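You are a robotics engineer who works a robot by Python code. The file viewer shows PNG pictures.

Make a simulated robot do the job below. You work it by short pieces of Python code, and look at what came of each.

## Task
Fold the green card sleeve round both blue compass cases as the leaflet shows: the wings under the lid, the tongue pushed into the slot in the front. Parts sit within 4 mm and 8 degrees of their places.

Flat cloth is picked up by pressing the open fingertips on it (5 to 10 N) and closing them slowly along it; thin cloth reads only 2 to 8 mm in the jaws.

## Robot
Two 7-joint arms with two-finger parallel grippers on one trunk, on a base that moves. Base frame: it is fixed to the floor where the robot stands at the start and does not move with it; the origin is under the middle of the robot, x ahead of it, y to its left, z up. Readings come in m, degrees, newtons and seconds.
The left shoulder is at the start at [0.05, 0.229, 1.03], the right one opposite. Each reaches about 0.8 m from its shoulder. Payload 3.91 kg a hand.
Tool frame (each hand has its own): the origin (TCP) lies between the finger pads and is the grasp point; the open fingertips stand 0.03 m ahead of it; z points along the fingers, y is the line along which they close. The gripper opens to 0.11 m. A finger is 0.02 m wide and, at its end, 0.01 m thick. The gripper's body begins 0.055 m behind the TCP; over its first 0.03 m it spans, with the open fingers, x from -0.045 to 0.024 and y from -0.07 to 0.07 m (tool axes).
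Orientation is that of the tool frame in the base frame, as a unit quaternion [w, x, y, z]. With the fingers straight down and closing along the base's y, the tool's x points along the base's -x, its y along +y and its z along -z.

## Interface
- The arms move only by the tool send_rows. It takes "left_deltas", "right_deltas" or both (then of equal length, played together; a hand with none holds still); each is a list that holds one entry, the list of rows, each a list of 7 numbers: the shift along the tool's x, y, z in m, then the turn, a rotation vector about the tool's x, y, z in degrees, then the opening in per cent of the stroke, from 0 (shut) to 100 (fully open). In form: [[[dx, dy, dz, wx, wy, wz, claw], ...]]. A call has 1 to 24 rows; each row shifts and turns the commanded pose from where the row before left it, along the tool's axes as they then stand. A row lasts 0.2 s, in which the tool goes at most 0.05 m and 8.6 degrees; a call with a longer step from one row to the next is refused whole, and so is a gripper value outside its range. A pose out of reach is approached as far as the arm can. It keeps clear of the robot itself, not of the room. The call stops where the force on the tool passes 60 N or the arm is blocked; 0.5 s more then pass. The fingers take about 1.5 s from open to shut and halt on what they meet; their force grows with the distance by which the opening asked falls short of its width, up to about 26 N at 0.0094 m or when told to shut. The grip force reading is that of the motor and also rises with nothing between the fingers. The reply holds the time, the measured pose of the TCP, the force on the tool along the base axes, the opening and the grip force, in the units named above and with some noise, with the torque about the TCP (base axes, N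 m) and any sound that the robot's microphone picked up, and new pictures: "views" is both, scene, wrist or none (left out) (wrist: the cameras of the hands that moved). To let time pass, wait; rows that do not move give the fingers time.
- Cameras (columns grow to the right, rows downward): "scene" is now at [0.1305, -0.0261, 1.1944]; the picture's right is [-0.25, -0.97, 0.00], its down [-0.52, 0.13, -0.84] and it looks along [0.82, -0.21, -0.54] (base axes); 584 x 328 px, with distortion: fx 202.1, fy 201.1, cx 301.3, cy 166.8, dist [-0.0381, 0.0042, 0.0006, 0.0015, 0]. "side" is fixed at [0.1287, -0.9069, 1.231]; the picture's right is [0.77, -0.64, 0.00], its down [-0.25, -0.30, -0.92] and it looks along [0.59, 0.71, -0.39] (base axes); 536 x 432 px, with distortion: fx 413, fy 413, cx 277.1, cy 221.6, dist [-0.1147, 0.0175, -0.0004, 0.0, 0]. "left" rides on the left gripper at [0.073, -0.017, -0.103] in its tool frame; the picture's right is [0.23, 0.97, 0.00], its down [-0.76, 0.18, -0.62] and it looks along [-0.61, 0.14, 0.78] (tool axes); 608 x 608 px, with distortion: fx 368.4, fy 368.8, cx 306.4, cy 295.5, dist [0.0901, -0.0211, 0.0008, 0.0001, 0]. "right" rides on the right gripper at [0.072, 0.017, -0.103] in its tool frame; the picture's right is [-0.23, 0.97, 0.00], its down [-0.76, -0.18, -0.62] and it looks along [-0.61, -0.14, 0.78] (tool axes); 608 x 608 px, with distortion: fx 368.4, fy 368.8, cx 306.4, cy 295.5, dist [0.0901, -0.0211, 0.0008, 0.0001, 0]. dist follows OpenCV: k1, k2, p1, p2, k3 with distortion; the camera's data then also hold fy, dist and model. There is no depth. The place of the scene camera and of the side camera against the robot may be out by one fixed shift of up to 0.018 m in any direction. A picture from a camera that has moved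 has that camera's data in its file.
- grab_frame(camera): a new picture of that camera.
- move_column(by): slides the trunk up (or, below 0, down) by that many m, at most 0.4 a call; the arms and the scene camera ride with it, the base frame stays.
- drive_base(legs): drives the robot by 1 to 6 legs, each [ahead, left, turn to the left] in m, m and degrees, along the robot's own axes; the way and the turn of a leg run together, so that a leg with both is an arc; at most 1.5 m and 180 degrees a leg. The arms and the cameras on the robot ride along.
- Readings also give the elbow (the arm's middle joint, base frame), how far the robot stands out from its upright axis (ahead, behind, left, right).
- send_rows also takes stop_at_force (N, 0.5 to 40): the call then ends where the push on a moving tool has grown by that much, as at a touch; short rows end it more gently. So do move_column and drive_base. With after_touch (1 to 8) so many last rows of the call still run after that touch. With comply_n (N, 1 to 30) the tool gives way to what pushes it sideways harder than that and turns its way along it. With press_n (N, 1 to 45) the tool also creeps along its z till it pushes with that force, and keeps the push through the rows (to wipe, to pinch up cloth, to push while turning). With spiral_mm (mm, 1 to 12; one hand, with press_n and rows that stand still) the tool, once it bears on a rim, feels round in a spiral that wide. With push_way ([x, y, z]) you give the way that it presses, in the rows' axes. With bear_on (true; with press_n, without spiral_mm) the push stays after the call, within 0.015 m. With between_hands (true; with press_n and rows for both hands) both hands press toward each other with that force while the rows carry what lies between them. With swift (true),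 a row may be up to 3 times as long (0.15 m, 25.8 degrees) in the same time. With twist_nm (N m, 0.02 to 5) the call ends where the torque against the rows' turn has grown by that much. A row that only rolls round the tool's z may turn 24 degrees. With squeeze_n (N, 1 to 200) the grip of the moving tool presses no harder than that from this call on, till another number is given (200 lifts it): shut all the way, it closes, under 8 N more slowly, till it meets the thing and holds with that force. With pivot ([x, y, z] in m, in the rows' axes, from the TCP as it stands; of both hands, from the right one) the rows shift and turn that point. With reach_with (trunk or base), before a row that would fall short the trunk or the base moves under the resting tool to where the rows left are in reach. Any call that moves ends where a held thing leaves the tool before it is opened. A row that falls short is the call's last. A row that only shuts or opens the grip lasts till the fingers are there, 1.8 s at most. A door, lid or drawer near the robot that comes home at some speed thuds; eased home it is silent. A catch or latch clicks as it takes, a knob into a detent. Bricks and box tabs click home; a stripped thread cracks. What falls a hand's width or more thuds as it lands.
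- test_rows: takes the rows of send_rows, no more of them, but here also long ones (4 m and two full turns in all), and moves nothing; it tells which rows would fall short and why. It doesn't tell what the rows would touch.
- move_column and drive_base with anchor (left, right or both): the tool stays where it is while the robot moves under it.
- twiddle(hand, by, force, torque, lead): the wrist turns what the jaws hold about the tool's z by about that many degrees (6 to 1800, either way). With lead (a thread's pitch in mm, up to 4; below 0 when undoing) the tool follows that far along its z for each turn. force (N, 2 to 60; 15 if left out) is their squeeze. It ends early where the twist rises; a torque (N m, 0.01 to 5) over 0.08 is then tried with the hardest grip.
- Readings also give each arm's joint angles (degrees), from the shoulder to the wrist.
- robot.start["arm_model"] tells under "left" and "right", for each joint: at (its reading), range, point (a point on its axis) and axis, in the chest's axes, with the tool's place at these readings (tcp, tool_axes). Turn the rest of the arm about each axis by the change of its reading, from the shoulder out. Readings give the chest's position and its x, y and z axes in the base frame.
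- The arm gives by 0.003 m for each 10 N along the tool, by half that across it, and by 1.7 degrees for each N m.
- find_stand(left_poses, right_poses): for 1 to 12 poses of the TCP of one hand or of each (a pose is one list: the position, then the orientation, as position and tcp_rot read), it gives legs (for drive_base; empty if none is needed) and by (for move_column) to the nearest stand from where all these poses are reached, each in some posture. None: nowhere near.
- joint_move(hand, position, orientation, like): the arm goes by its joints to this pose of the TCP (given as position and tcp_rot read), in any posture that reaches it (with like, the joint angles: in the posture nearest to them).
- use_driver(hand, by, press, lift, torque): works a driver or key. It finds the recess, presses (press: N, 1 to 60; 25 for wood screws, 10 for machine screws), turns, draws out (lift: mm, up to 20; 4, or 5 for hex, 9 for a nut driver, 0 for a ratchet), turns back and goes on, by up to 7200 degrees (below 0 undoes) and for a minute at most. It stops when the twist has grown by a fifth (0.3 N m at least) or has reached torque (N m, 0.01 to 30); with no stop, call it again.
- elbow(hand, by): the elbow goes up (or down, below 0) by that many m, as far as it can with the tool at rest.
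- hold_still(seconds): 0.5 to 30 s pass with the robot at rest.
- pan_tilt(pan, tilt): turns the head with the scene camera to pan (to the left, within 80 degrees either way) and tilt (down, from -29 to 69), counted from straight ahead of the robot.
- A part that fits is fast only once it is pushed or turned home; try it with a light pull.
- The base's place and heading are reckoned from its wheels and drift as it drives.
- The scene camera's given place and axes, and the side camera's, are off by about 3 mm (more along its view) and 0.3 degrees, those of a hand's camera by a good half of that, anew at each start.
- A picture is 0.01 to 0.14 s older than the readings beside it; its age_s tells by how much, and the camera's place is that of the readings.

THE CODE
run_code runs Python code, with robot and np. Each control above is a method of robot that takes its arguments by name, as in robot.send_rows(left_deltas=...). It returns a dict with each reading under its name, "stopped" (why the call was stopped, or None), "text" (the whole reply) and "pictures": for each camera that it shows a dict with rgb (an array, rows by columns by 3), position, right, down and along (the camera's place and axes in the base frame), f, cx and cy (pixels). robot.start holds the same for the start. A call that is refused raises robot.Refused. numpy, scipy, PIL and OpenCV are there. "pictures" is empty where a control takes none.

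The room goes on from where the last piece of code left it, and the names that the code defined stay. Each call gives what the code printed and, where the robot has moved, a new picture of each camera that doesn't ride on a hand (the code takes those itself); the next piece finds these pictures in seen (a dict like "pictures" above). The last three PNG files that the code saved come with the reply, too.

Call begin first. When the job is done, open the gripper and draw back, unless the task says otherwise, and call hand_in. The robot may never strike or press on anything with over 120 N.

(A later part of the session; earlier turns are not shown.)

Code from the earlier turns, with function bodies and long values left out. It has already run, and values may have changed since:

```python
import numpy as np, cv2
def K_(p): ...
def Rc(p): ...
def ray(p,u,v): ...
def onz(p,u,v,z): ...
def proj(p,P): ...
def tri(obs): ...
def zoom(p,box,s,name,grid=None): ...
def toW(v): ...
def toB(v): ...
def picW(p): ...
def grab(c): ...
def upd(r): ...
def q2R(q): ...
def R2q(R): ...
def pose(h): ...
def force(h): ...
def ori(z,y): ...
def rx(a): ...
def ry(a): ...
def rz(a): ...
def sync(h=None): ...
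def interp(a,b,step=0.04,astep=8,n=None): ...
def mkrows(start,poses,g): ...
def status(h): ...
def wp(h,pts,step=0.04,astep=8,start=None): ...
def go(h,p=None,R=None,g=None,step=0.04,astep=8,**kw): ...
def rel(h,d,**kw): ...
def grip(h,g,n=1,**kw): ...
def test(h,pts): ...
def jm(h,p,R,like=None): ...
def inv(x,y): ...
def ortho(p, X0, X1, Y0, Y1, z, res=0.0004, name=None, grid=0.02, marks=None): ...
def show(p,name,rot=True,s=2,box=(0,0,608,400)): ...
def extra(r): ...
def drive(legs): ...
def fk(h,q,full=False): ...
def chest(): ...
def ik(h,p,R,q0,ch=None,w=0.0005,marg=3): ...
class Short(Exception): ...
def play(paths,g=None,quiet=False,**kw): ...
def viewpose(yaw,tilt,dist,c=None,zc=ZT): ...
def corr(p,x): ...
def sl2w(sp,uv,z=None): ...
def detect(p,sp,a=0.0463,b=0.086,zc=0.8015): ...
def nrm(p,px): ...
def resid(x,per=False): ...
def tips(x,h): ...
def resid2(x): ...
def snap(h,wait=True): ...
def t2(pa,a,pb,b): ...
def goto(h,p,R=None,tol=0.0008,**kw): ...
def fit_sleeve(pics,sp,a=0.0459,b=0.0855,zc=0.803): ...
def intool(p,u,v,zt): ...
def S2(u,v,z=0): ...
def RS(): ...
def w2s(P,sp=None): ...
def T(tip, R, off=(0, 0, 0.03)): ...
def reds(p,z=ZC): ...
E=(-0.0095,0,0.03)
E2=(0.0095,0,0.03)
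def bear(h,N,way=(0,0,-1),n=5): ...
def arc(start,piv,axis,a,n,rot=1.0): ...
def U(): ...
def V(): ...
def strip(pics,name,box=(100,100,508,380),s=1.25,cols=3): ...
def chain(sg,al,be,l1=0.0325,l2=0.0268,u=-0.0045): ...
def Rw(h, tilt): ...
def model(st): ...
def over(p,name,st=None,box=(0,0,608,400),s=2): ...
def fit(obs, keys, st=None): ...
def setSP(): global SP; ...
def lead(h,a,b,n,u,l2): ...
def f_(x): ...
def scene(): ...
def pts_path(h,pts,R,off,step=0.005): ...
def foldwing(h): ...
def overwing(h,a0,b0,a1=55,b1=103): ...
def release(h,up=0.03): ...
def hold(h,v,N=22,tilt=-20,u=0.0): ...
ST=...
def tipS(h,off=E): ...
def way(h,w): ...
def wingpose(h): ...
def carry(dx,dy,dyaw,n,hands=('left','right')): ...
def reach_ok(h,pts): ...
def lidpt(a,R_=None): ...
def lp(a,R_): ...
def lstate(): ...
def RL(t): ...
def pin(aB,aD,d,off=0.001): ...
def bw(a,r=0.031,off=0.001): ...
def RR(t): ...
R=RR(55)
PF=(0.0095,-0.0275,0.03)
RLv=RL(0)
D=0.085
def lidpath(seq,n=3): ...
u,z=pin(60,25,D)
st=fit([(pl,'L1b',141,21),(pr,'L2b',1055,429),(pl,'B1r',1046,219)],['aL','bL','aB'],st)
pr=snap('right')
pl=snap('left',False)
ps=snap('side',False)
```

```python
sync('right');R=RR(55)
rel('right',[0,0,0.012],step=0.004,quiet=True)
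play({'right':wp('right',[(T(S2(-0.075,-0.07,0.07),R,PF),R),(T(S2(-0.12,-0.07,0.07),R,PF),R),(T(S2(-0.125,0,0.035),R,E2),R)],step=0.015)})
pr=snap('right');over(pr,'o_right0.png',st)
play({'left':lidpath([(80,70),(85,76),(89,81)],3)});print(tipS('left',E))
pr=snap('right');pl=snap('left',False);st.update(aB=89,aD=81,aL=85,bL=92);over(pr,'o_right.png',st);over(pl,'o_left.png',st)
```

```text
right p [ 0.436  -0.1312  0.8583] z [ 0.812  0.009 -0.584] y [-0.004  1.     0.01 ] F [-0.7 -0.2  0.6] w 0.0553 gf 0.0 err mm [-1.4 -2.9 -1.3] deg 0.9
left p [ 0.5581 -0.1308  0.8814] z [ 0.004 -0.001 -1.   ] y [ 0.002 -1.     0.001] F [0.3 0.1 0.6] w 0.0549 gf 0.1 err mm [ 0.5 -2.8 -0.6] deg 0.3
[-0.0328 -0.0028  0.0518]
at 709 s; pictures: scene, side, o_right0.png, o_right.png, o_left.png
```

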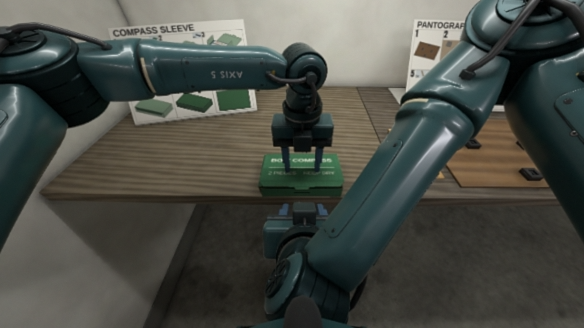

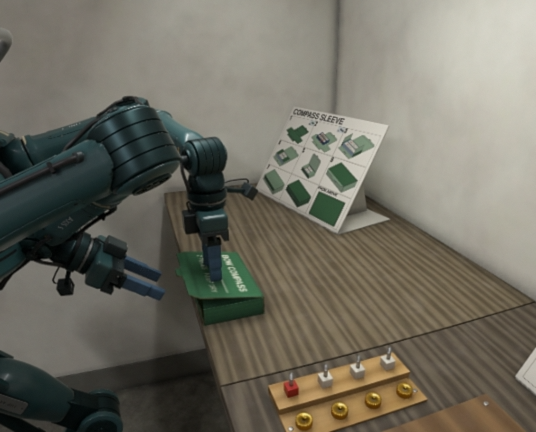

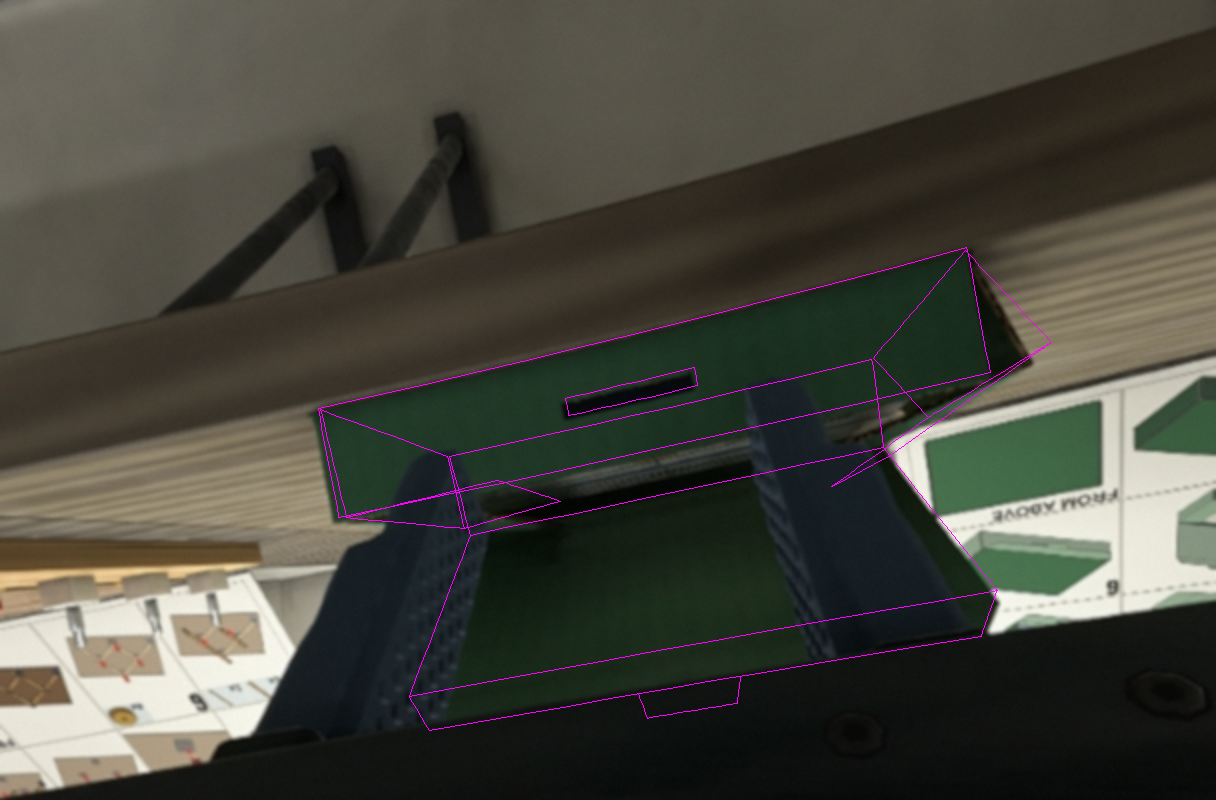

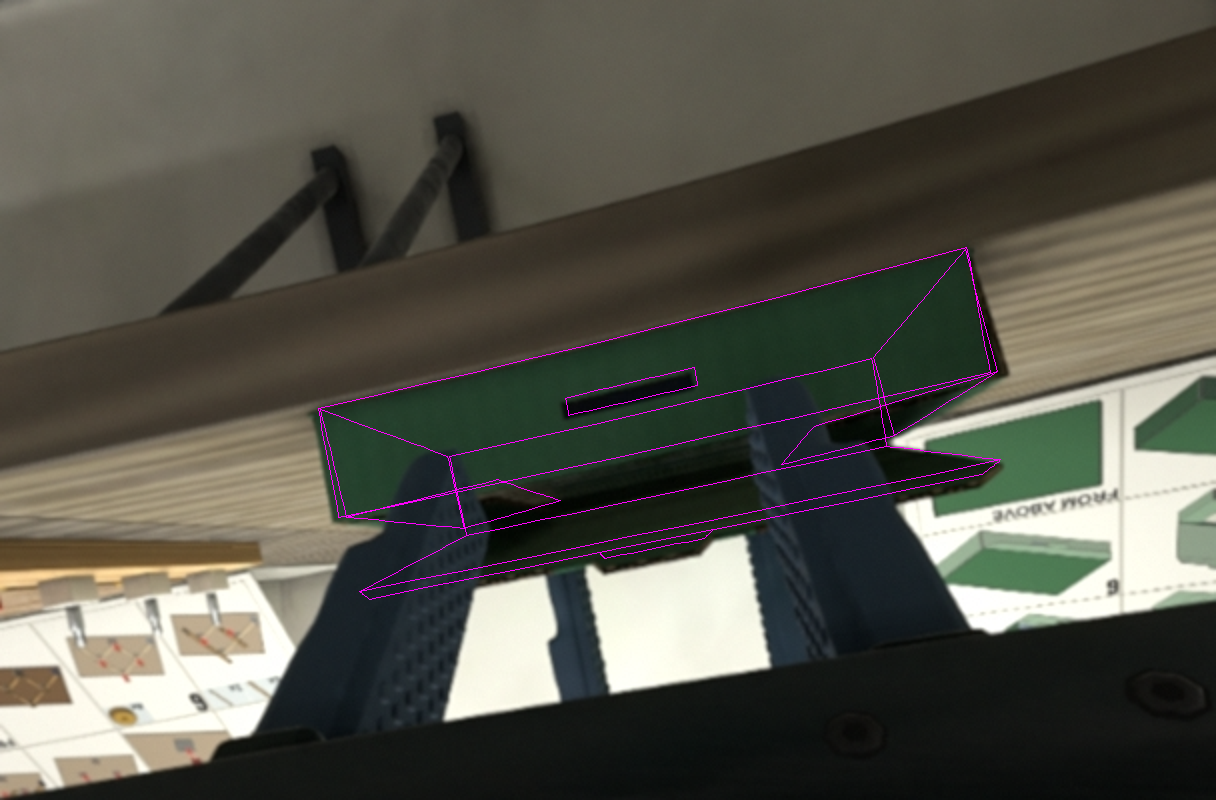

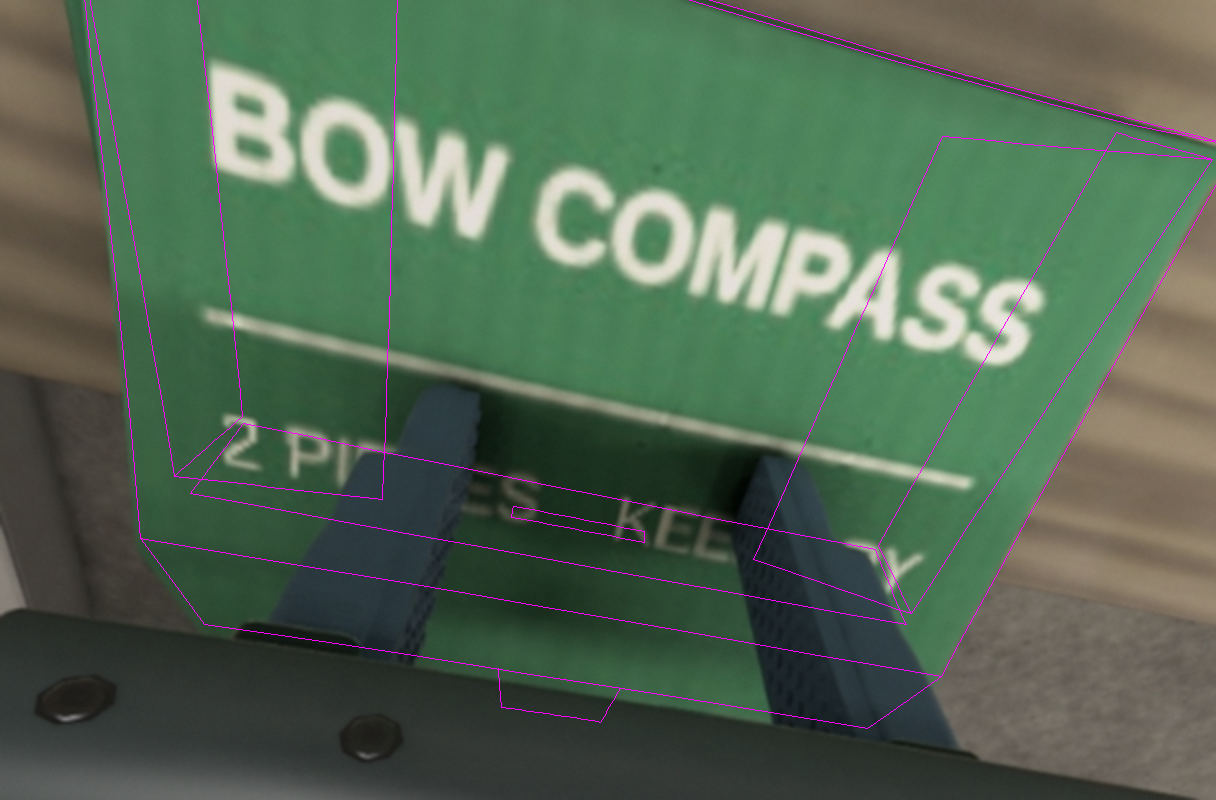

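```python
play({'left':pts_path('left',[(-0.036,0,0.044),(-0.037,0,0.040)],RLv,E,step=0.003)},quiet=True)
rel('left',[0,0,-0.008],step=0.001,stop_at_force=4);print(tipS('left',E))
bear('left',12,n=6);print(tipS('left',E))
go('right',g=0)
pr=snap('right');pl=snap('left',False);st.update(aB=90.5,aD=90,aL=88,bL=91);over(pr,'o_right.png',st);over(pl,'o_left.png',st);ps=snap('side',False);zoom(ps,(160,220,300,335),8,'z_side.png')
```

```text
>> stopped in row 7 (left hand): the force on the tool changed by as much as was asked; the commanded pose now lies on the row's line, as far along as the tool got
left p [ 0.5533 -0.13    0.8659] z [ 0.004 -0.001 -1.   ] y [ 0.004 -1.     0.001] F [ 0.2 -0.2  2. ] w 0.0549 gf 0.0 err mm [-0.7 -1.9  0. ] deg 0.3
[-0.0376 -0.002   0.0363]
left p [ 0.5537 -0.1299  0.865 ] z [ 0.006 -0.001 -1.   ] y [ 0.004 -1.     0.001] F [-1.5  1.1 11.1] w 0.0549 gf 0.0 err mm [-0.3 -1.9 -0.9] deg 0.4
[-0.0371 -0.0019  0.0353]
right p [ 0.4352 -0.1304  0.8573] z [ 0.815  0.008 -0.58 ] y [-0.005  1.     0.008] F [-0.7  0.7 -0.1] w 0.0 gf 2.9 err mm [-2.1 -2.1 -2.3] deg 0.7
at 718 s; pictures: scene, side, o_right.png, o_left.png, z_side.png
```

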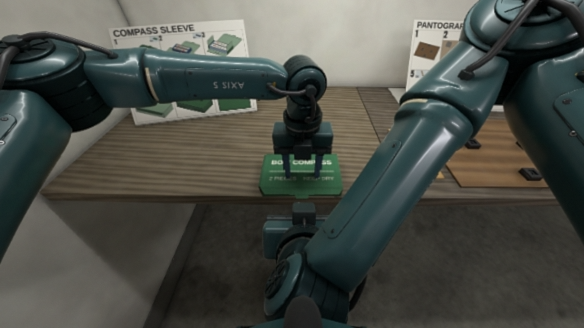

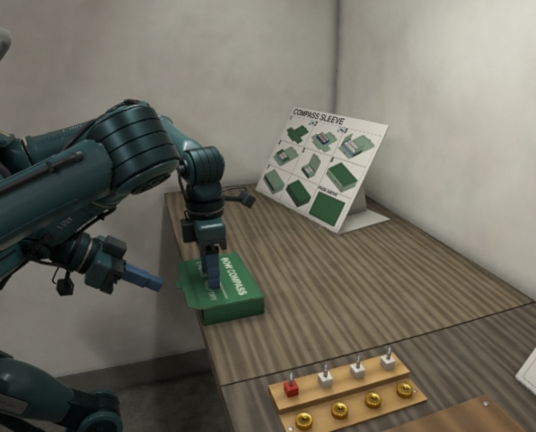

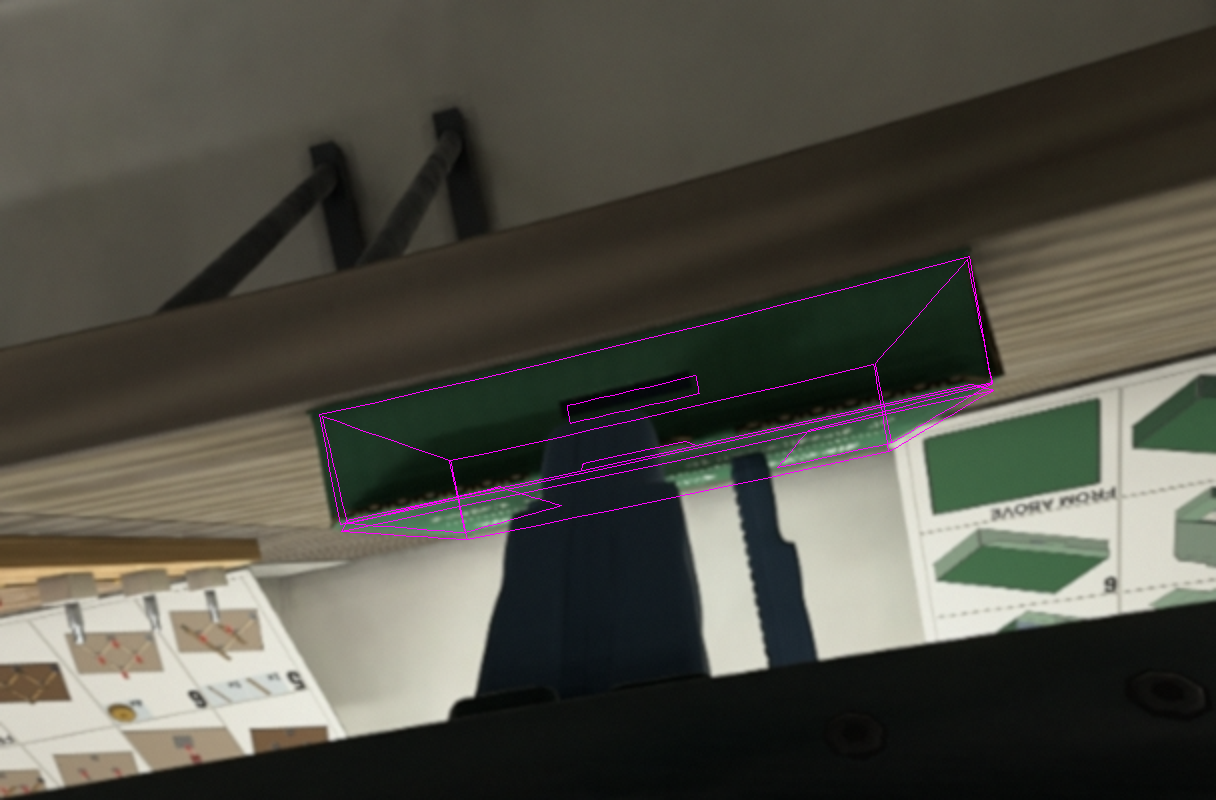

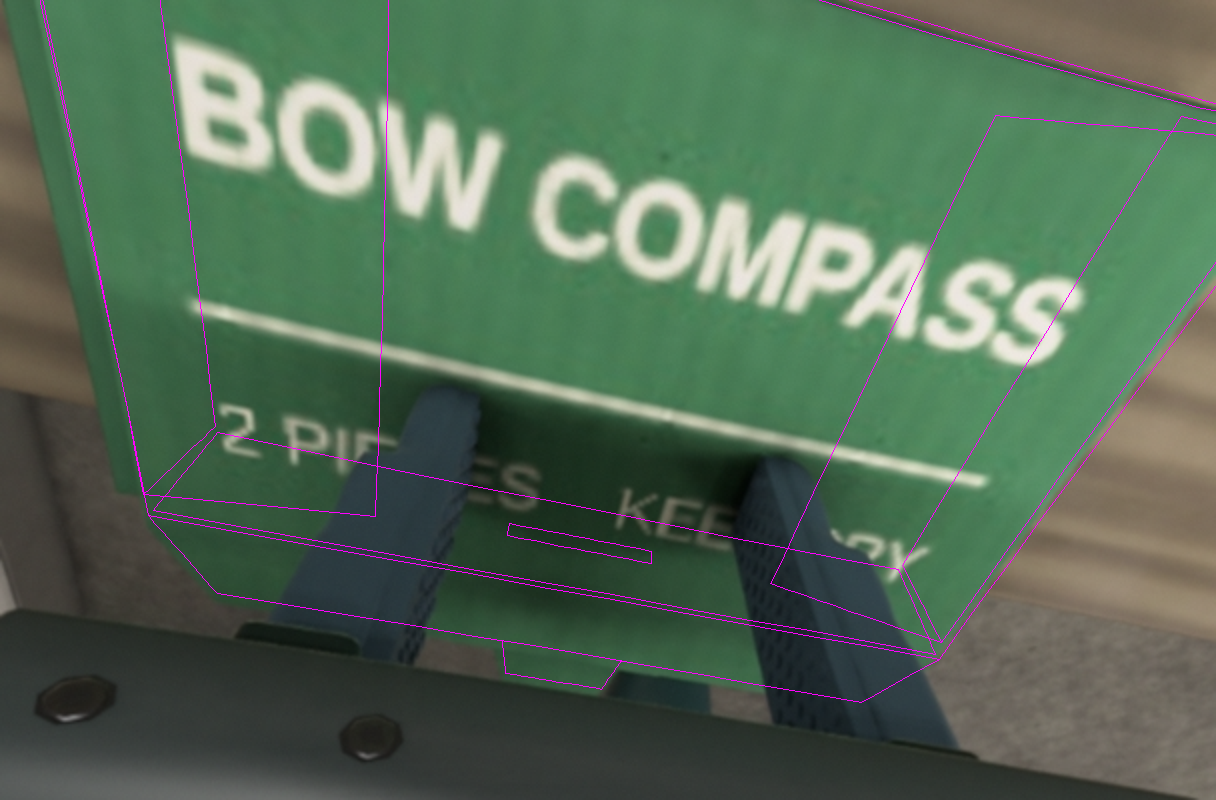

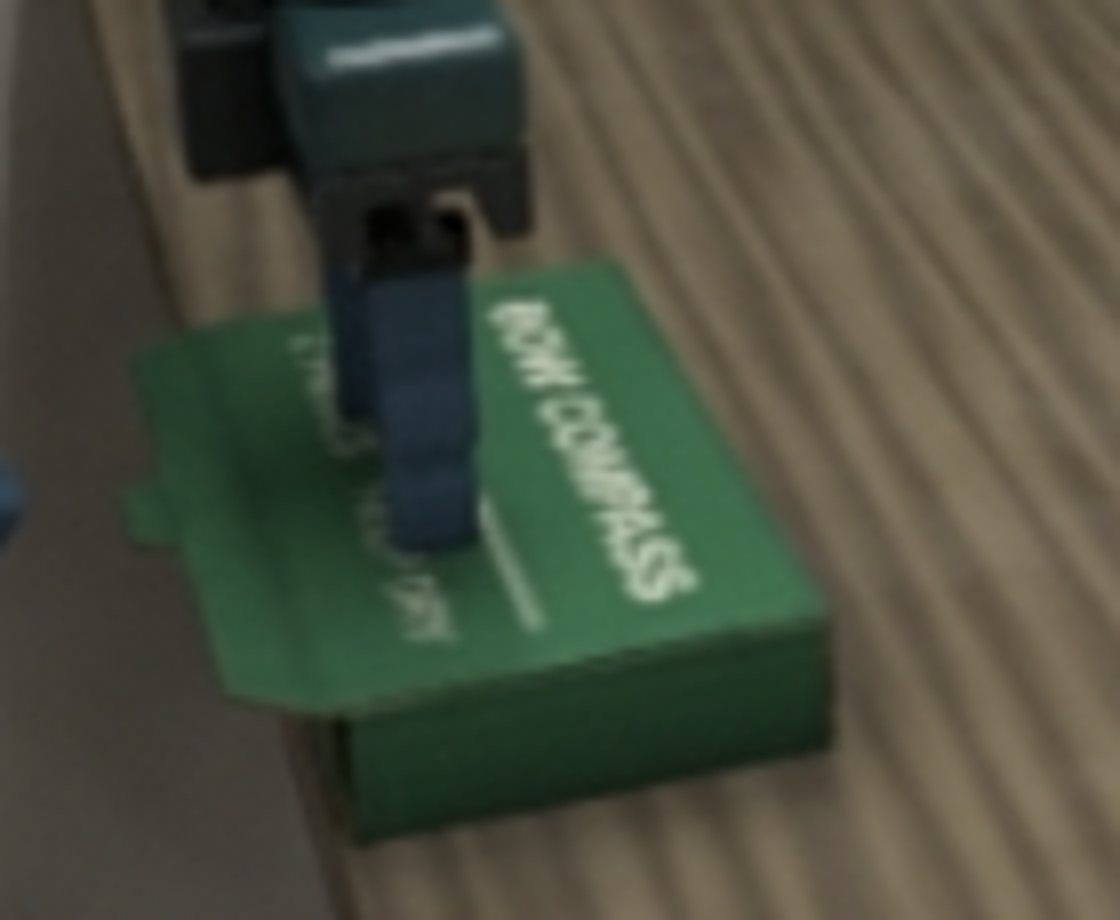

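```python
ST.update(aB=90.5,aD=90.6,aL=82,bL=98,aR=89,bR=91,aP=0,aT=0)
R=RR(55);sync('right')
go('right',T(S2(-0.10,0,0.045),R,E),R,g=42,step=0.01,quiet=True);goto('right',T(S2(-0.10,0,0.045),R,E),R)
pA=snap('right');print(tipS('right',E))
go('right',T(S2(-0.10,0,0.085),R,E),R,step=0.01);pB=snap('right')
over(pA,'oA.png',ST,box=(200,110,440,270),s=5);over(pB,'oB.png',ST,box=(180,20,420,180),s=5)
pl=snap('left',False);over(pl,'oL.png',ST,box=(50,230,400,380),s=3.5)
```

```text
right p [ 0.4504 -0.1281  0.8534] z [ 0.821  0.007 -0.572] y [-0.007  1.     0.002] F [ 0.1  0.4 -0.4] w 0.0462 gf 0.1 err mm [-1.1  0.2 -0.6] deg 0.3
[-0.101   0.0002  0.0443]
right p [ 0.4518 -0.1284  0.8923] z [ 0.821  0.007 -0.572] y [-0.007  1.     0.002] F [-0.   0.1  0.2] w 0.0462 gf 0.1 err mm [ 0.3 -0.1 -1.7] deg 0.3
at 722 s; pictures: scene, side, oA.png, oB.png, oL.png
```

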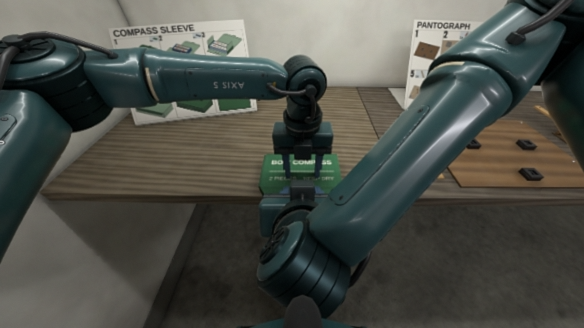

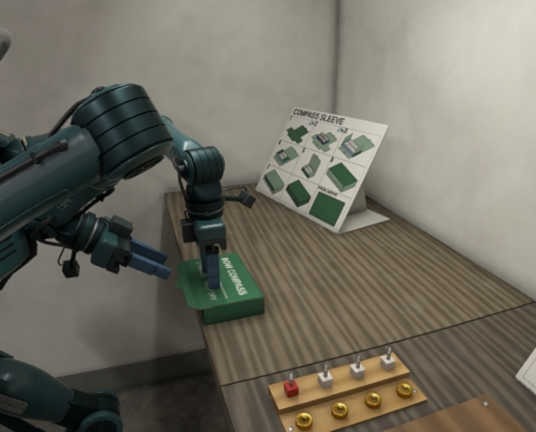

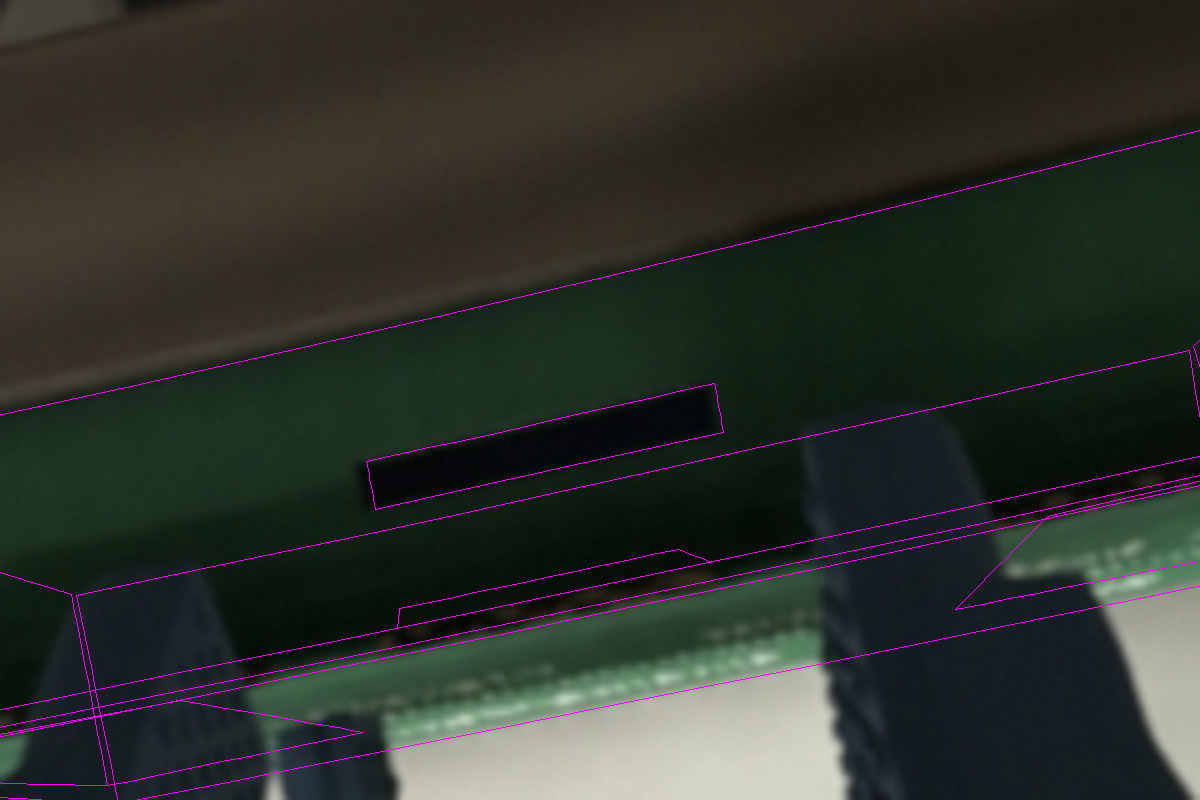

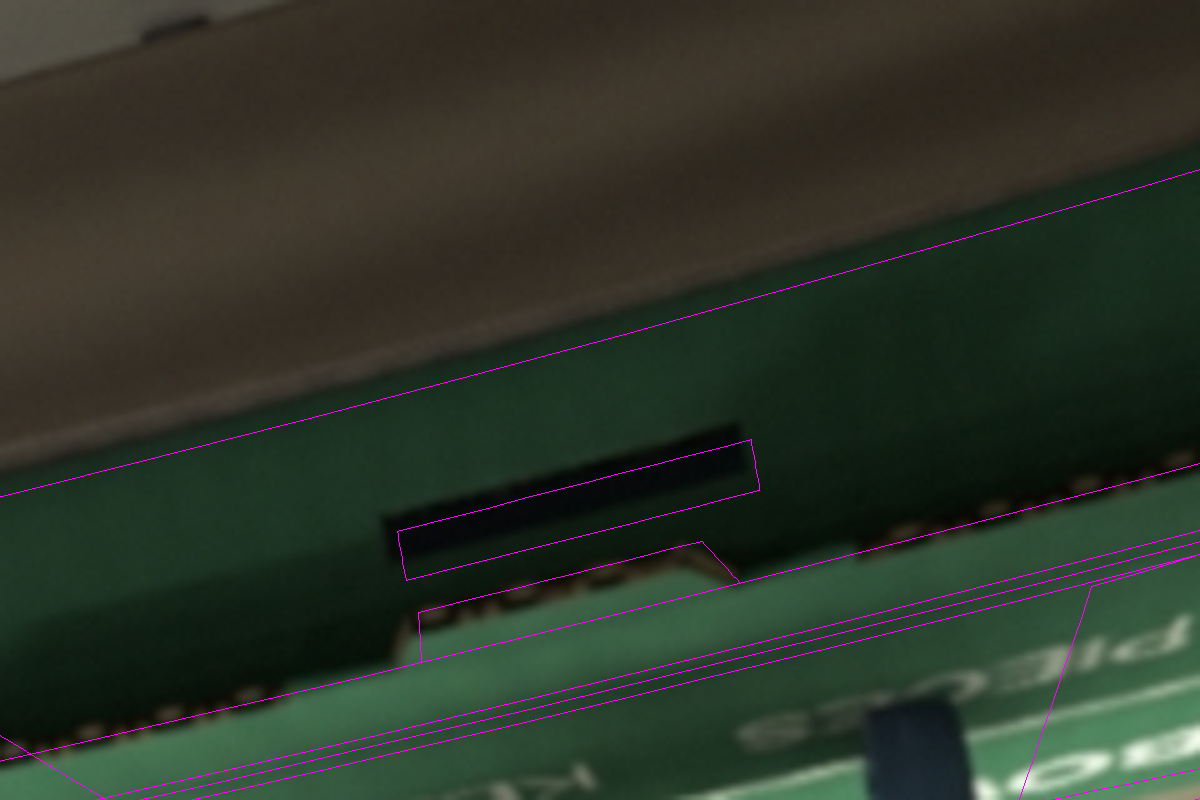

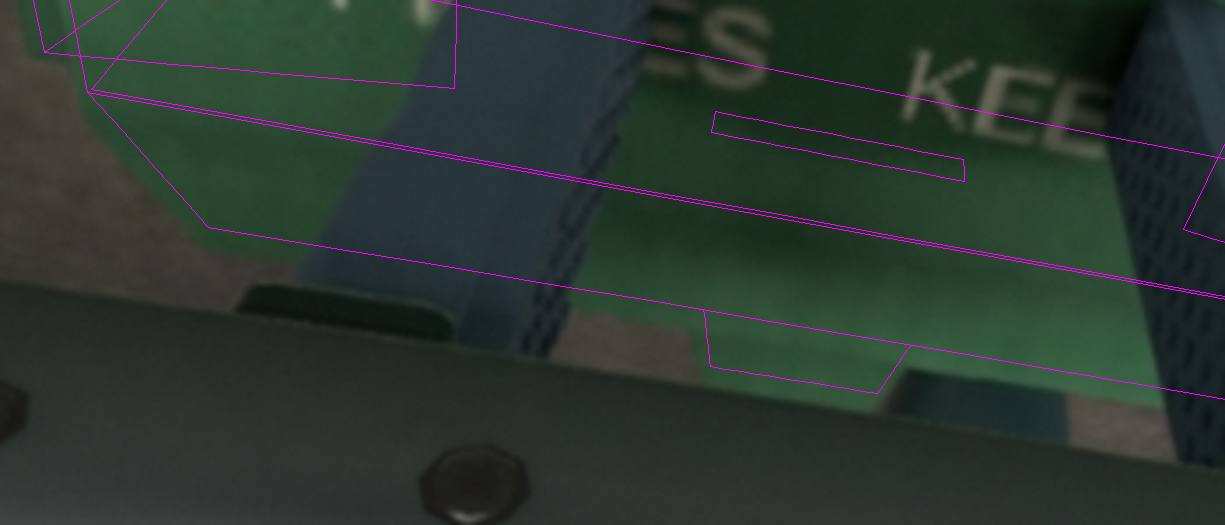

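```python
def snapN(h,n=6,gamma=0.7):
    L=[];tp=[]
    for i in range(n):
        upd(robot.hold_still(seconds=0.5)) if i==0 else None
        L.append(snap(h,False))
    p=dict(L[-1])
    for k in('position','right','down','along'): p[k]=np.mean([x[k] for x in L],0)
    print('spread mm',(np.std([x['position'] for x in L],0)*1000).round(2),'deg',np.degrees(np.std([x['along'] for x in L],0)).round(2))
    p['rgb']=(255*(np.mean([x['rgb'] for x in L],0)/255)**gamma).astype('u1');return p
pB=snapN('right');pl=snapN('left')
go('right',T(S2(-0.10,0,0.045),R,E),R,step=0.01);pA=snapN('right')
over(pA,'oA.png',ST,box=(200,110,440,270),s=5);over(pB,'oB.png',ST,box=(180,20,420,180),s=5);over(pl,'oL.png',ST,box=(50,230,400,380),s=3.5)
```

```text
spread mm [0. 0. 0.] deg [0. 0. 0.]
spread mm [0. 0. 0.] deg [0. 0. 0.]
right p [ 0.4519 -0.1286  0.8516] z [ 0.822  0.007 -0.569] y [-0.007  1.     0.002] F [-0.5 -0.4  0. ] w 0.0462 gf 0.0 err mm [ 0.5 -0.2 -2.4] deg 0.4
spread mm [0. 0. 0.] deg [0. 0. 0.]
at 725 s; pictures: scene, side, oA.png, oB.png, oL.png
```

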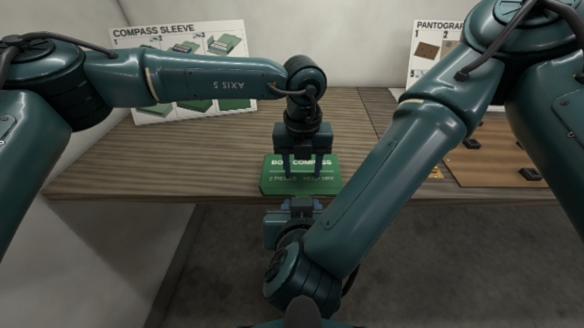

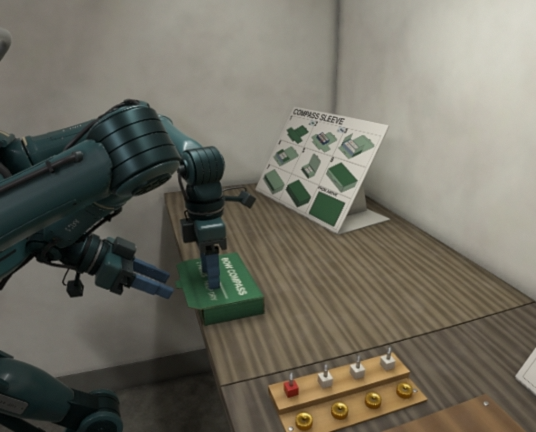

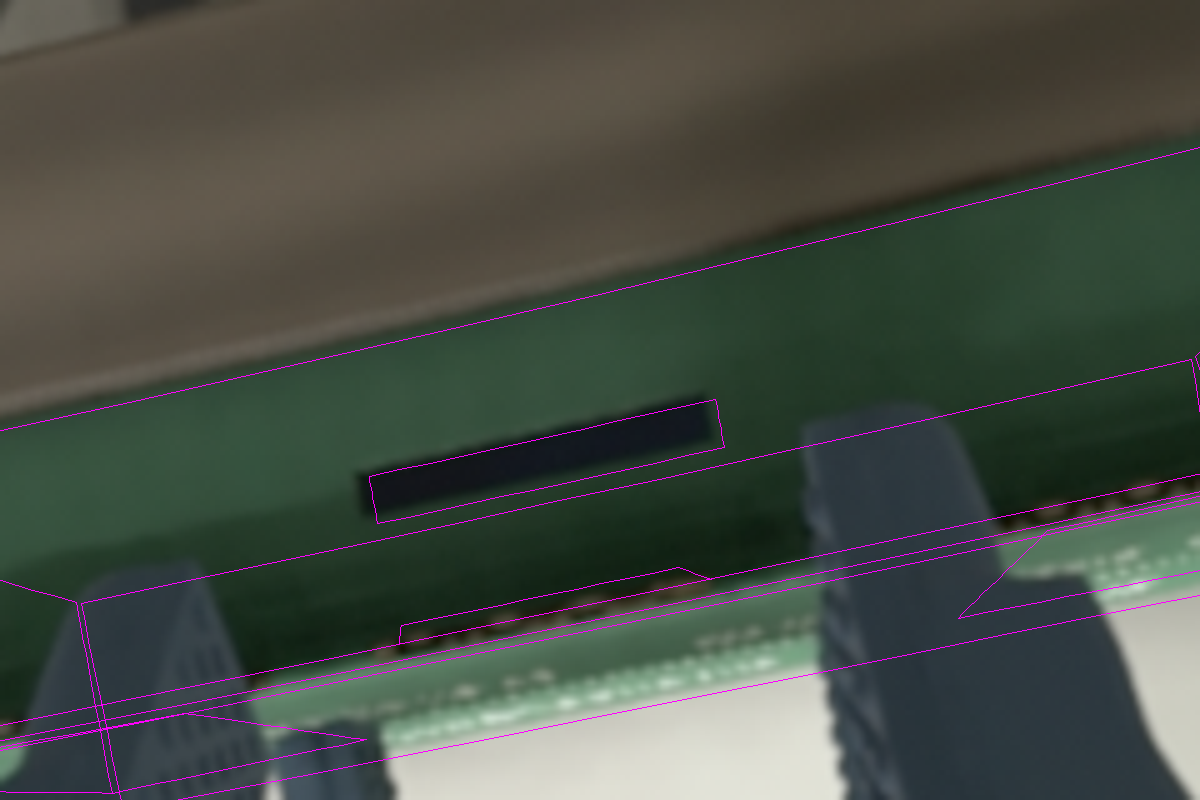

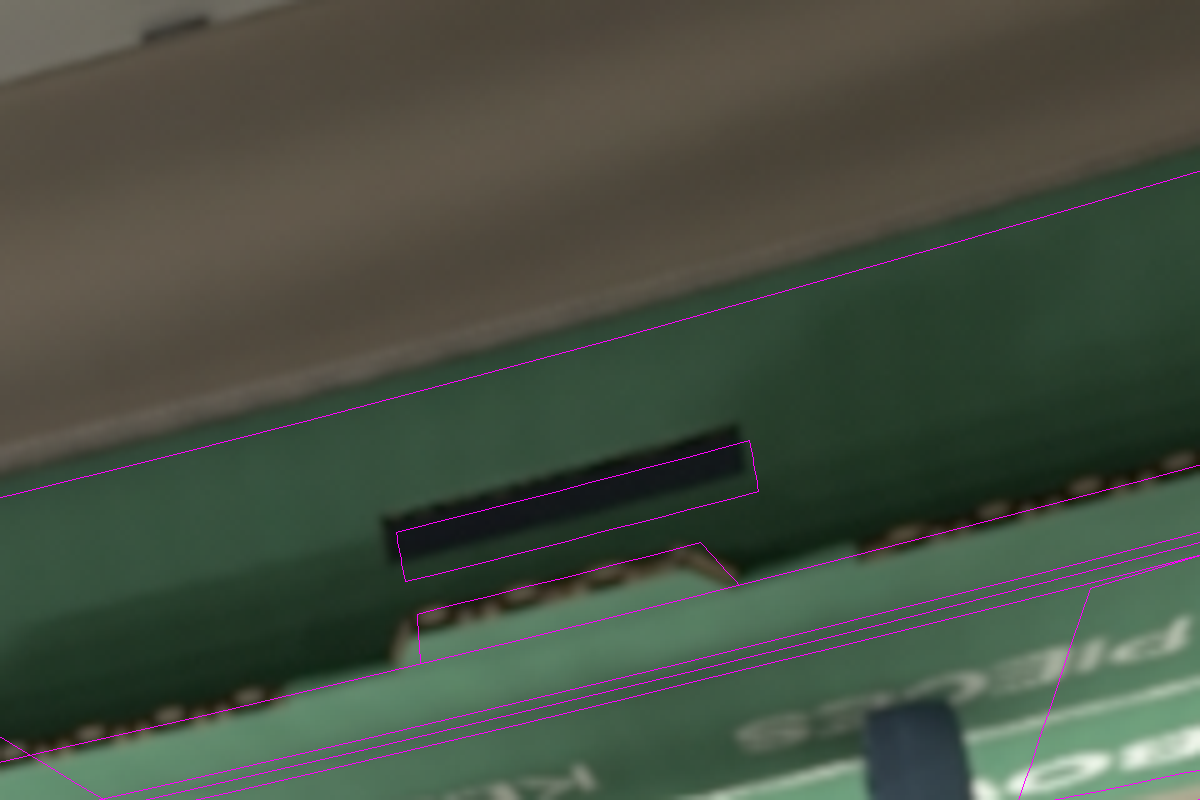

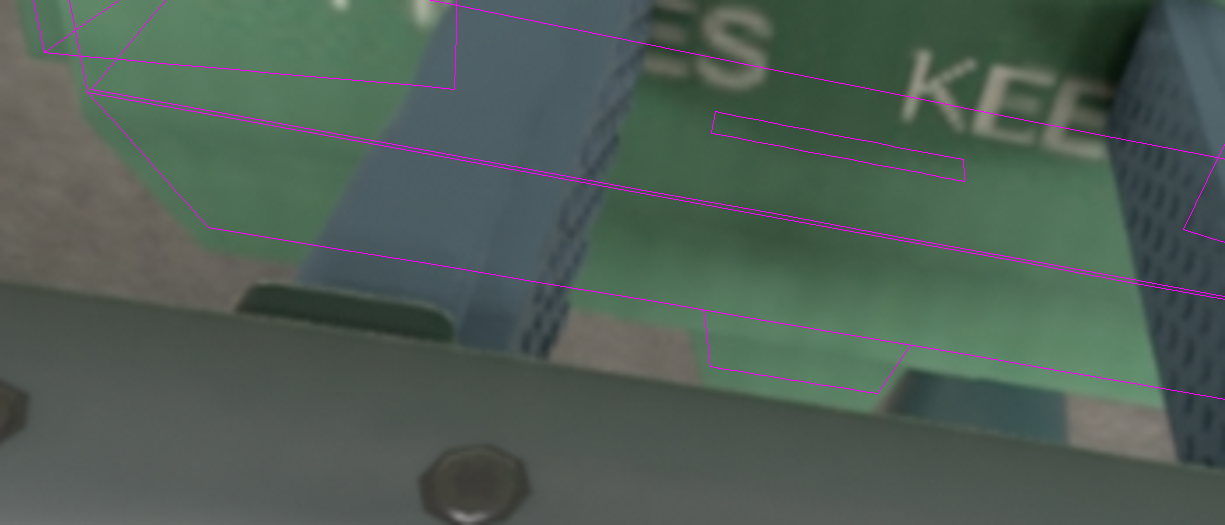

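```python
ST['y']=-0.129;setSP()
def gam(p,g=0.65):
    p=dict(p);p['rgb']=(255*(p['rgb']/255.)**g).astype('u1');return p
PT=(-0.0095,-0.060,0.03);R=RR(55)
print(reach_ok('right',[(T(S2(u,-0.003,z),R,PT),R) for u,z in [(-0.1,0.055),(-0.086,0.052),(-0.086,0.028),(-0.074,0.028),(-0.10,0.028)]]))
go('right',T(S2(-0.10,-0.003,0.055),R,PT),R,g=100,step=0.015,quiet=True)
goto('right',T(S2(-0.087,-0.003,0.052),R,PT),R,step=0.005);print(tipS('right',PT))
pics=[];pls=[]
for u,z in [(-0.087,0.040),(-0.0865,0.033)]:
    play({'right':pts_path('right',[(u,-0.003,z)],R,PT,step=0.002)},quiet=True);pics.append(gam(snap('right')));pls.append(gam(snap('left',False)));print(tipS('right',PT).round(4),force('right').round(1))
strip(pics,'sR.png',box=(60,150,300,310),s=2.5,cols=2);strip(pls,'sL.png',box=(170,270,410,390),s=2.5,cols=2)
ps=snap('side',False);zoom(ps,(140,240,240,335),10,'z_side.png')
```

```text
every row is in reach
True
right p [ 0.4653 -0.0719  0.8618] z [ 0.819  0.    -0.574] y [0. 1. 0.] F [ 0.6 -0.4 -0.7] w 0.1094 gf 0.1 err mm [1.  0.4 0.8] deg 0.2
[-0.0862 -0.0027  0.0527]
[-0.0879 -0.0028  0.042 ] [-1.  -0.1  0.6]
[-0.0868 -0.0031  0.0354] [-0.1 -0.8  1.8]
at 731 s; pictures: scene, side, sR.png, sL.png, z_side.png
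```

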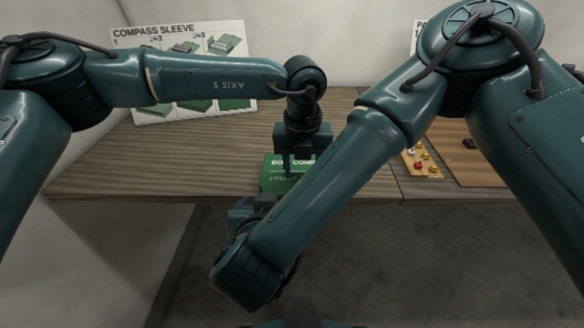

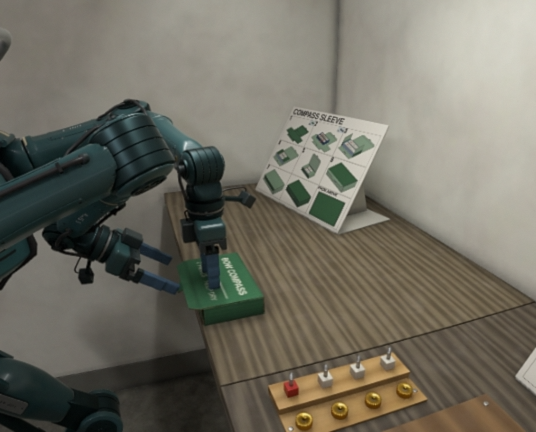

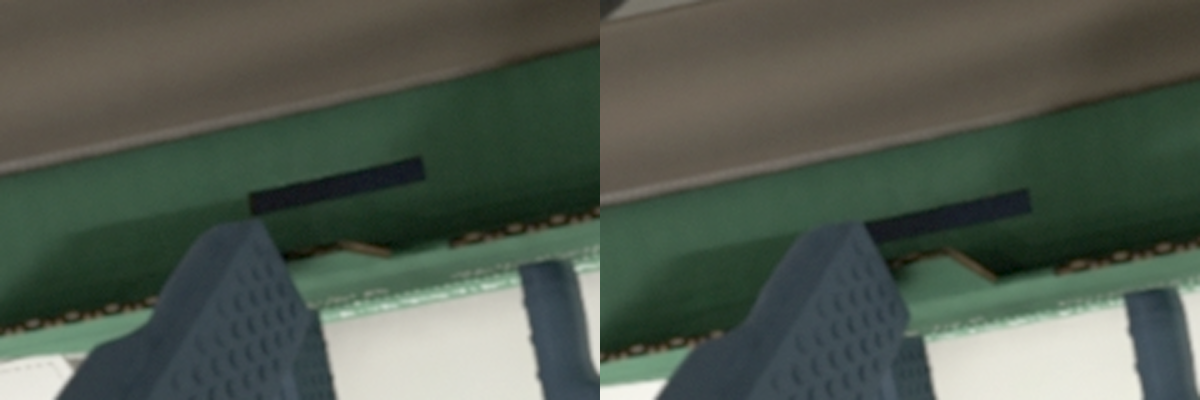

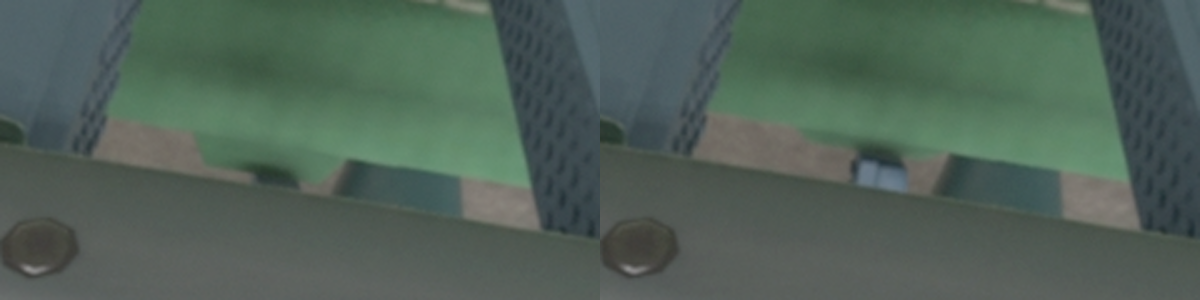

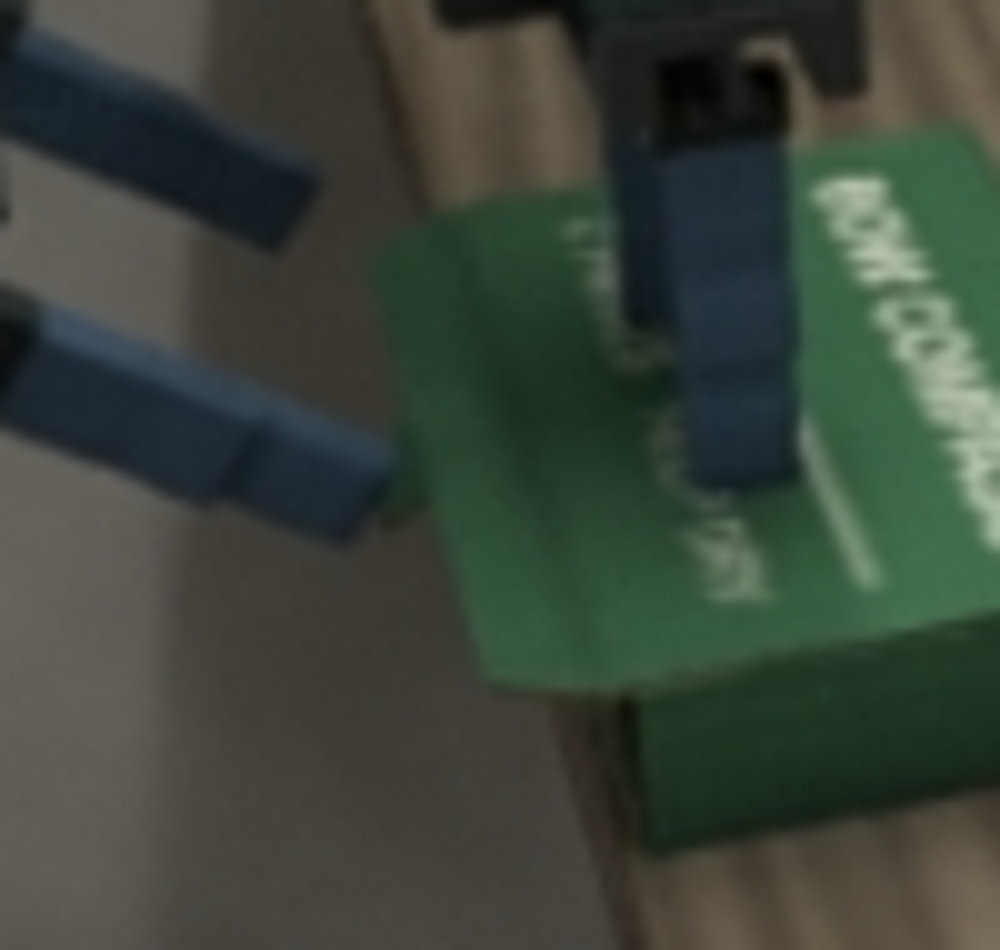

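```python
pics=[];pls=[]
for u,z in [(-0.086,0.028),(-0.084,0.0255),(-0.081,0.0255),(-0.0785,0.0265)]:
    play({'right':pts_path('right',[(u,-0.003,z)],R,PT,step=0.0015)},quiet=True);pics.append(gam(snap('right')));pls.append(gam(snap('left',False)));print(tipS('right',PT).round(4),force('right').round(1))
strip(pics,'sR.png',box=(90,190,270,310),s=3.3,cols=2);strip(pls,'sL.png',box=(200,280,380,370),s=3.3,cols=2)
ps=snap('side',False);zoom(ps,(140,240,240,335),10,'z_side.png')
```

```text
[-0.0873 -0.003   0.0299] [-0.4 -0.8  1.6]
[-0.0862 -0.003   0.0282] [-2.9  0.6  2.8]
[-0.0835 -0.0033  0.0292] [-4.2 -0.3  1.8]
[-0.0792 -0.0031  0.0277] [-2.4  0.1 -1.1]
at 737 s; pictures: scene, side, sR.png, sL.png, z_side.png
```

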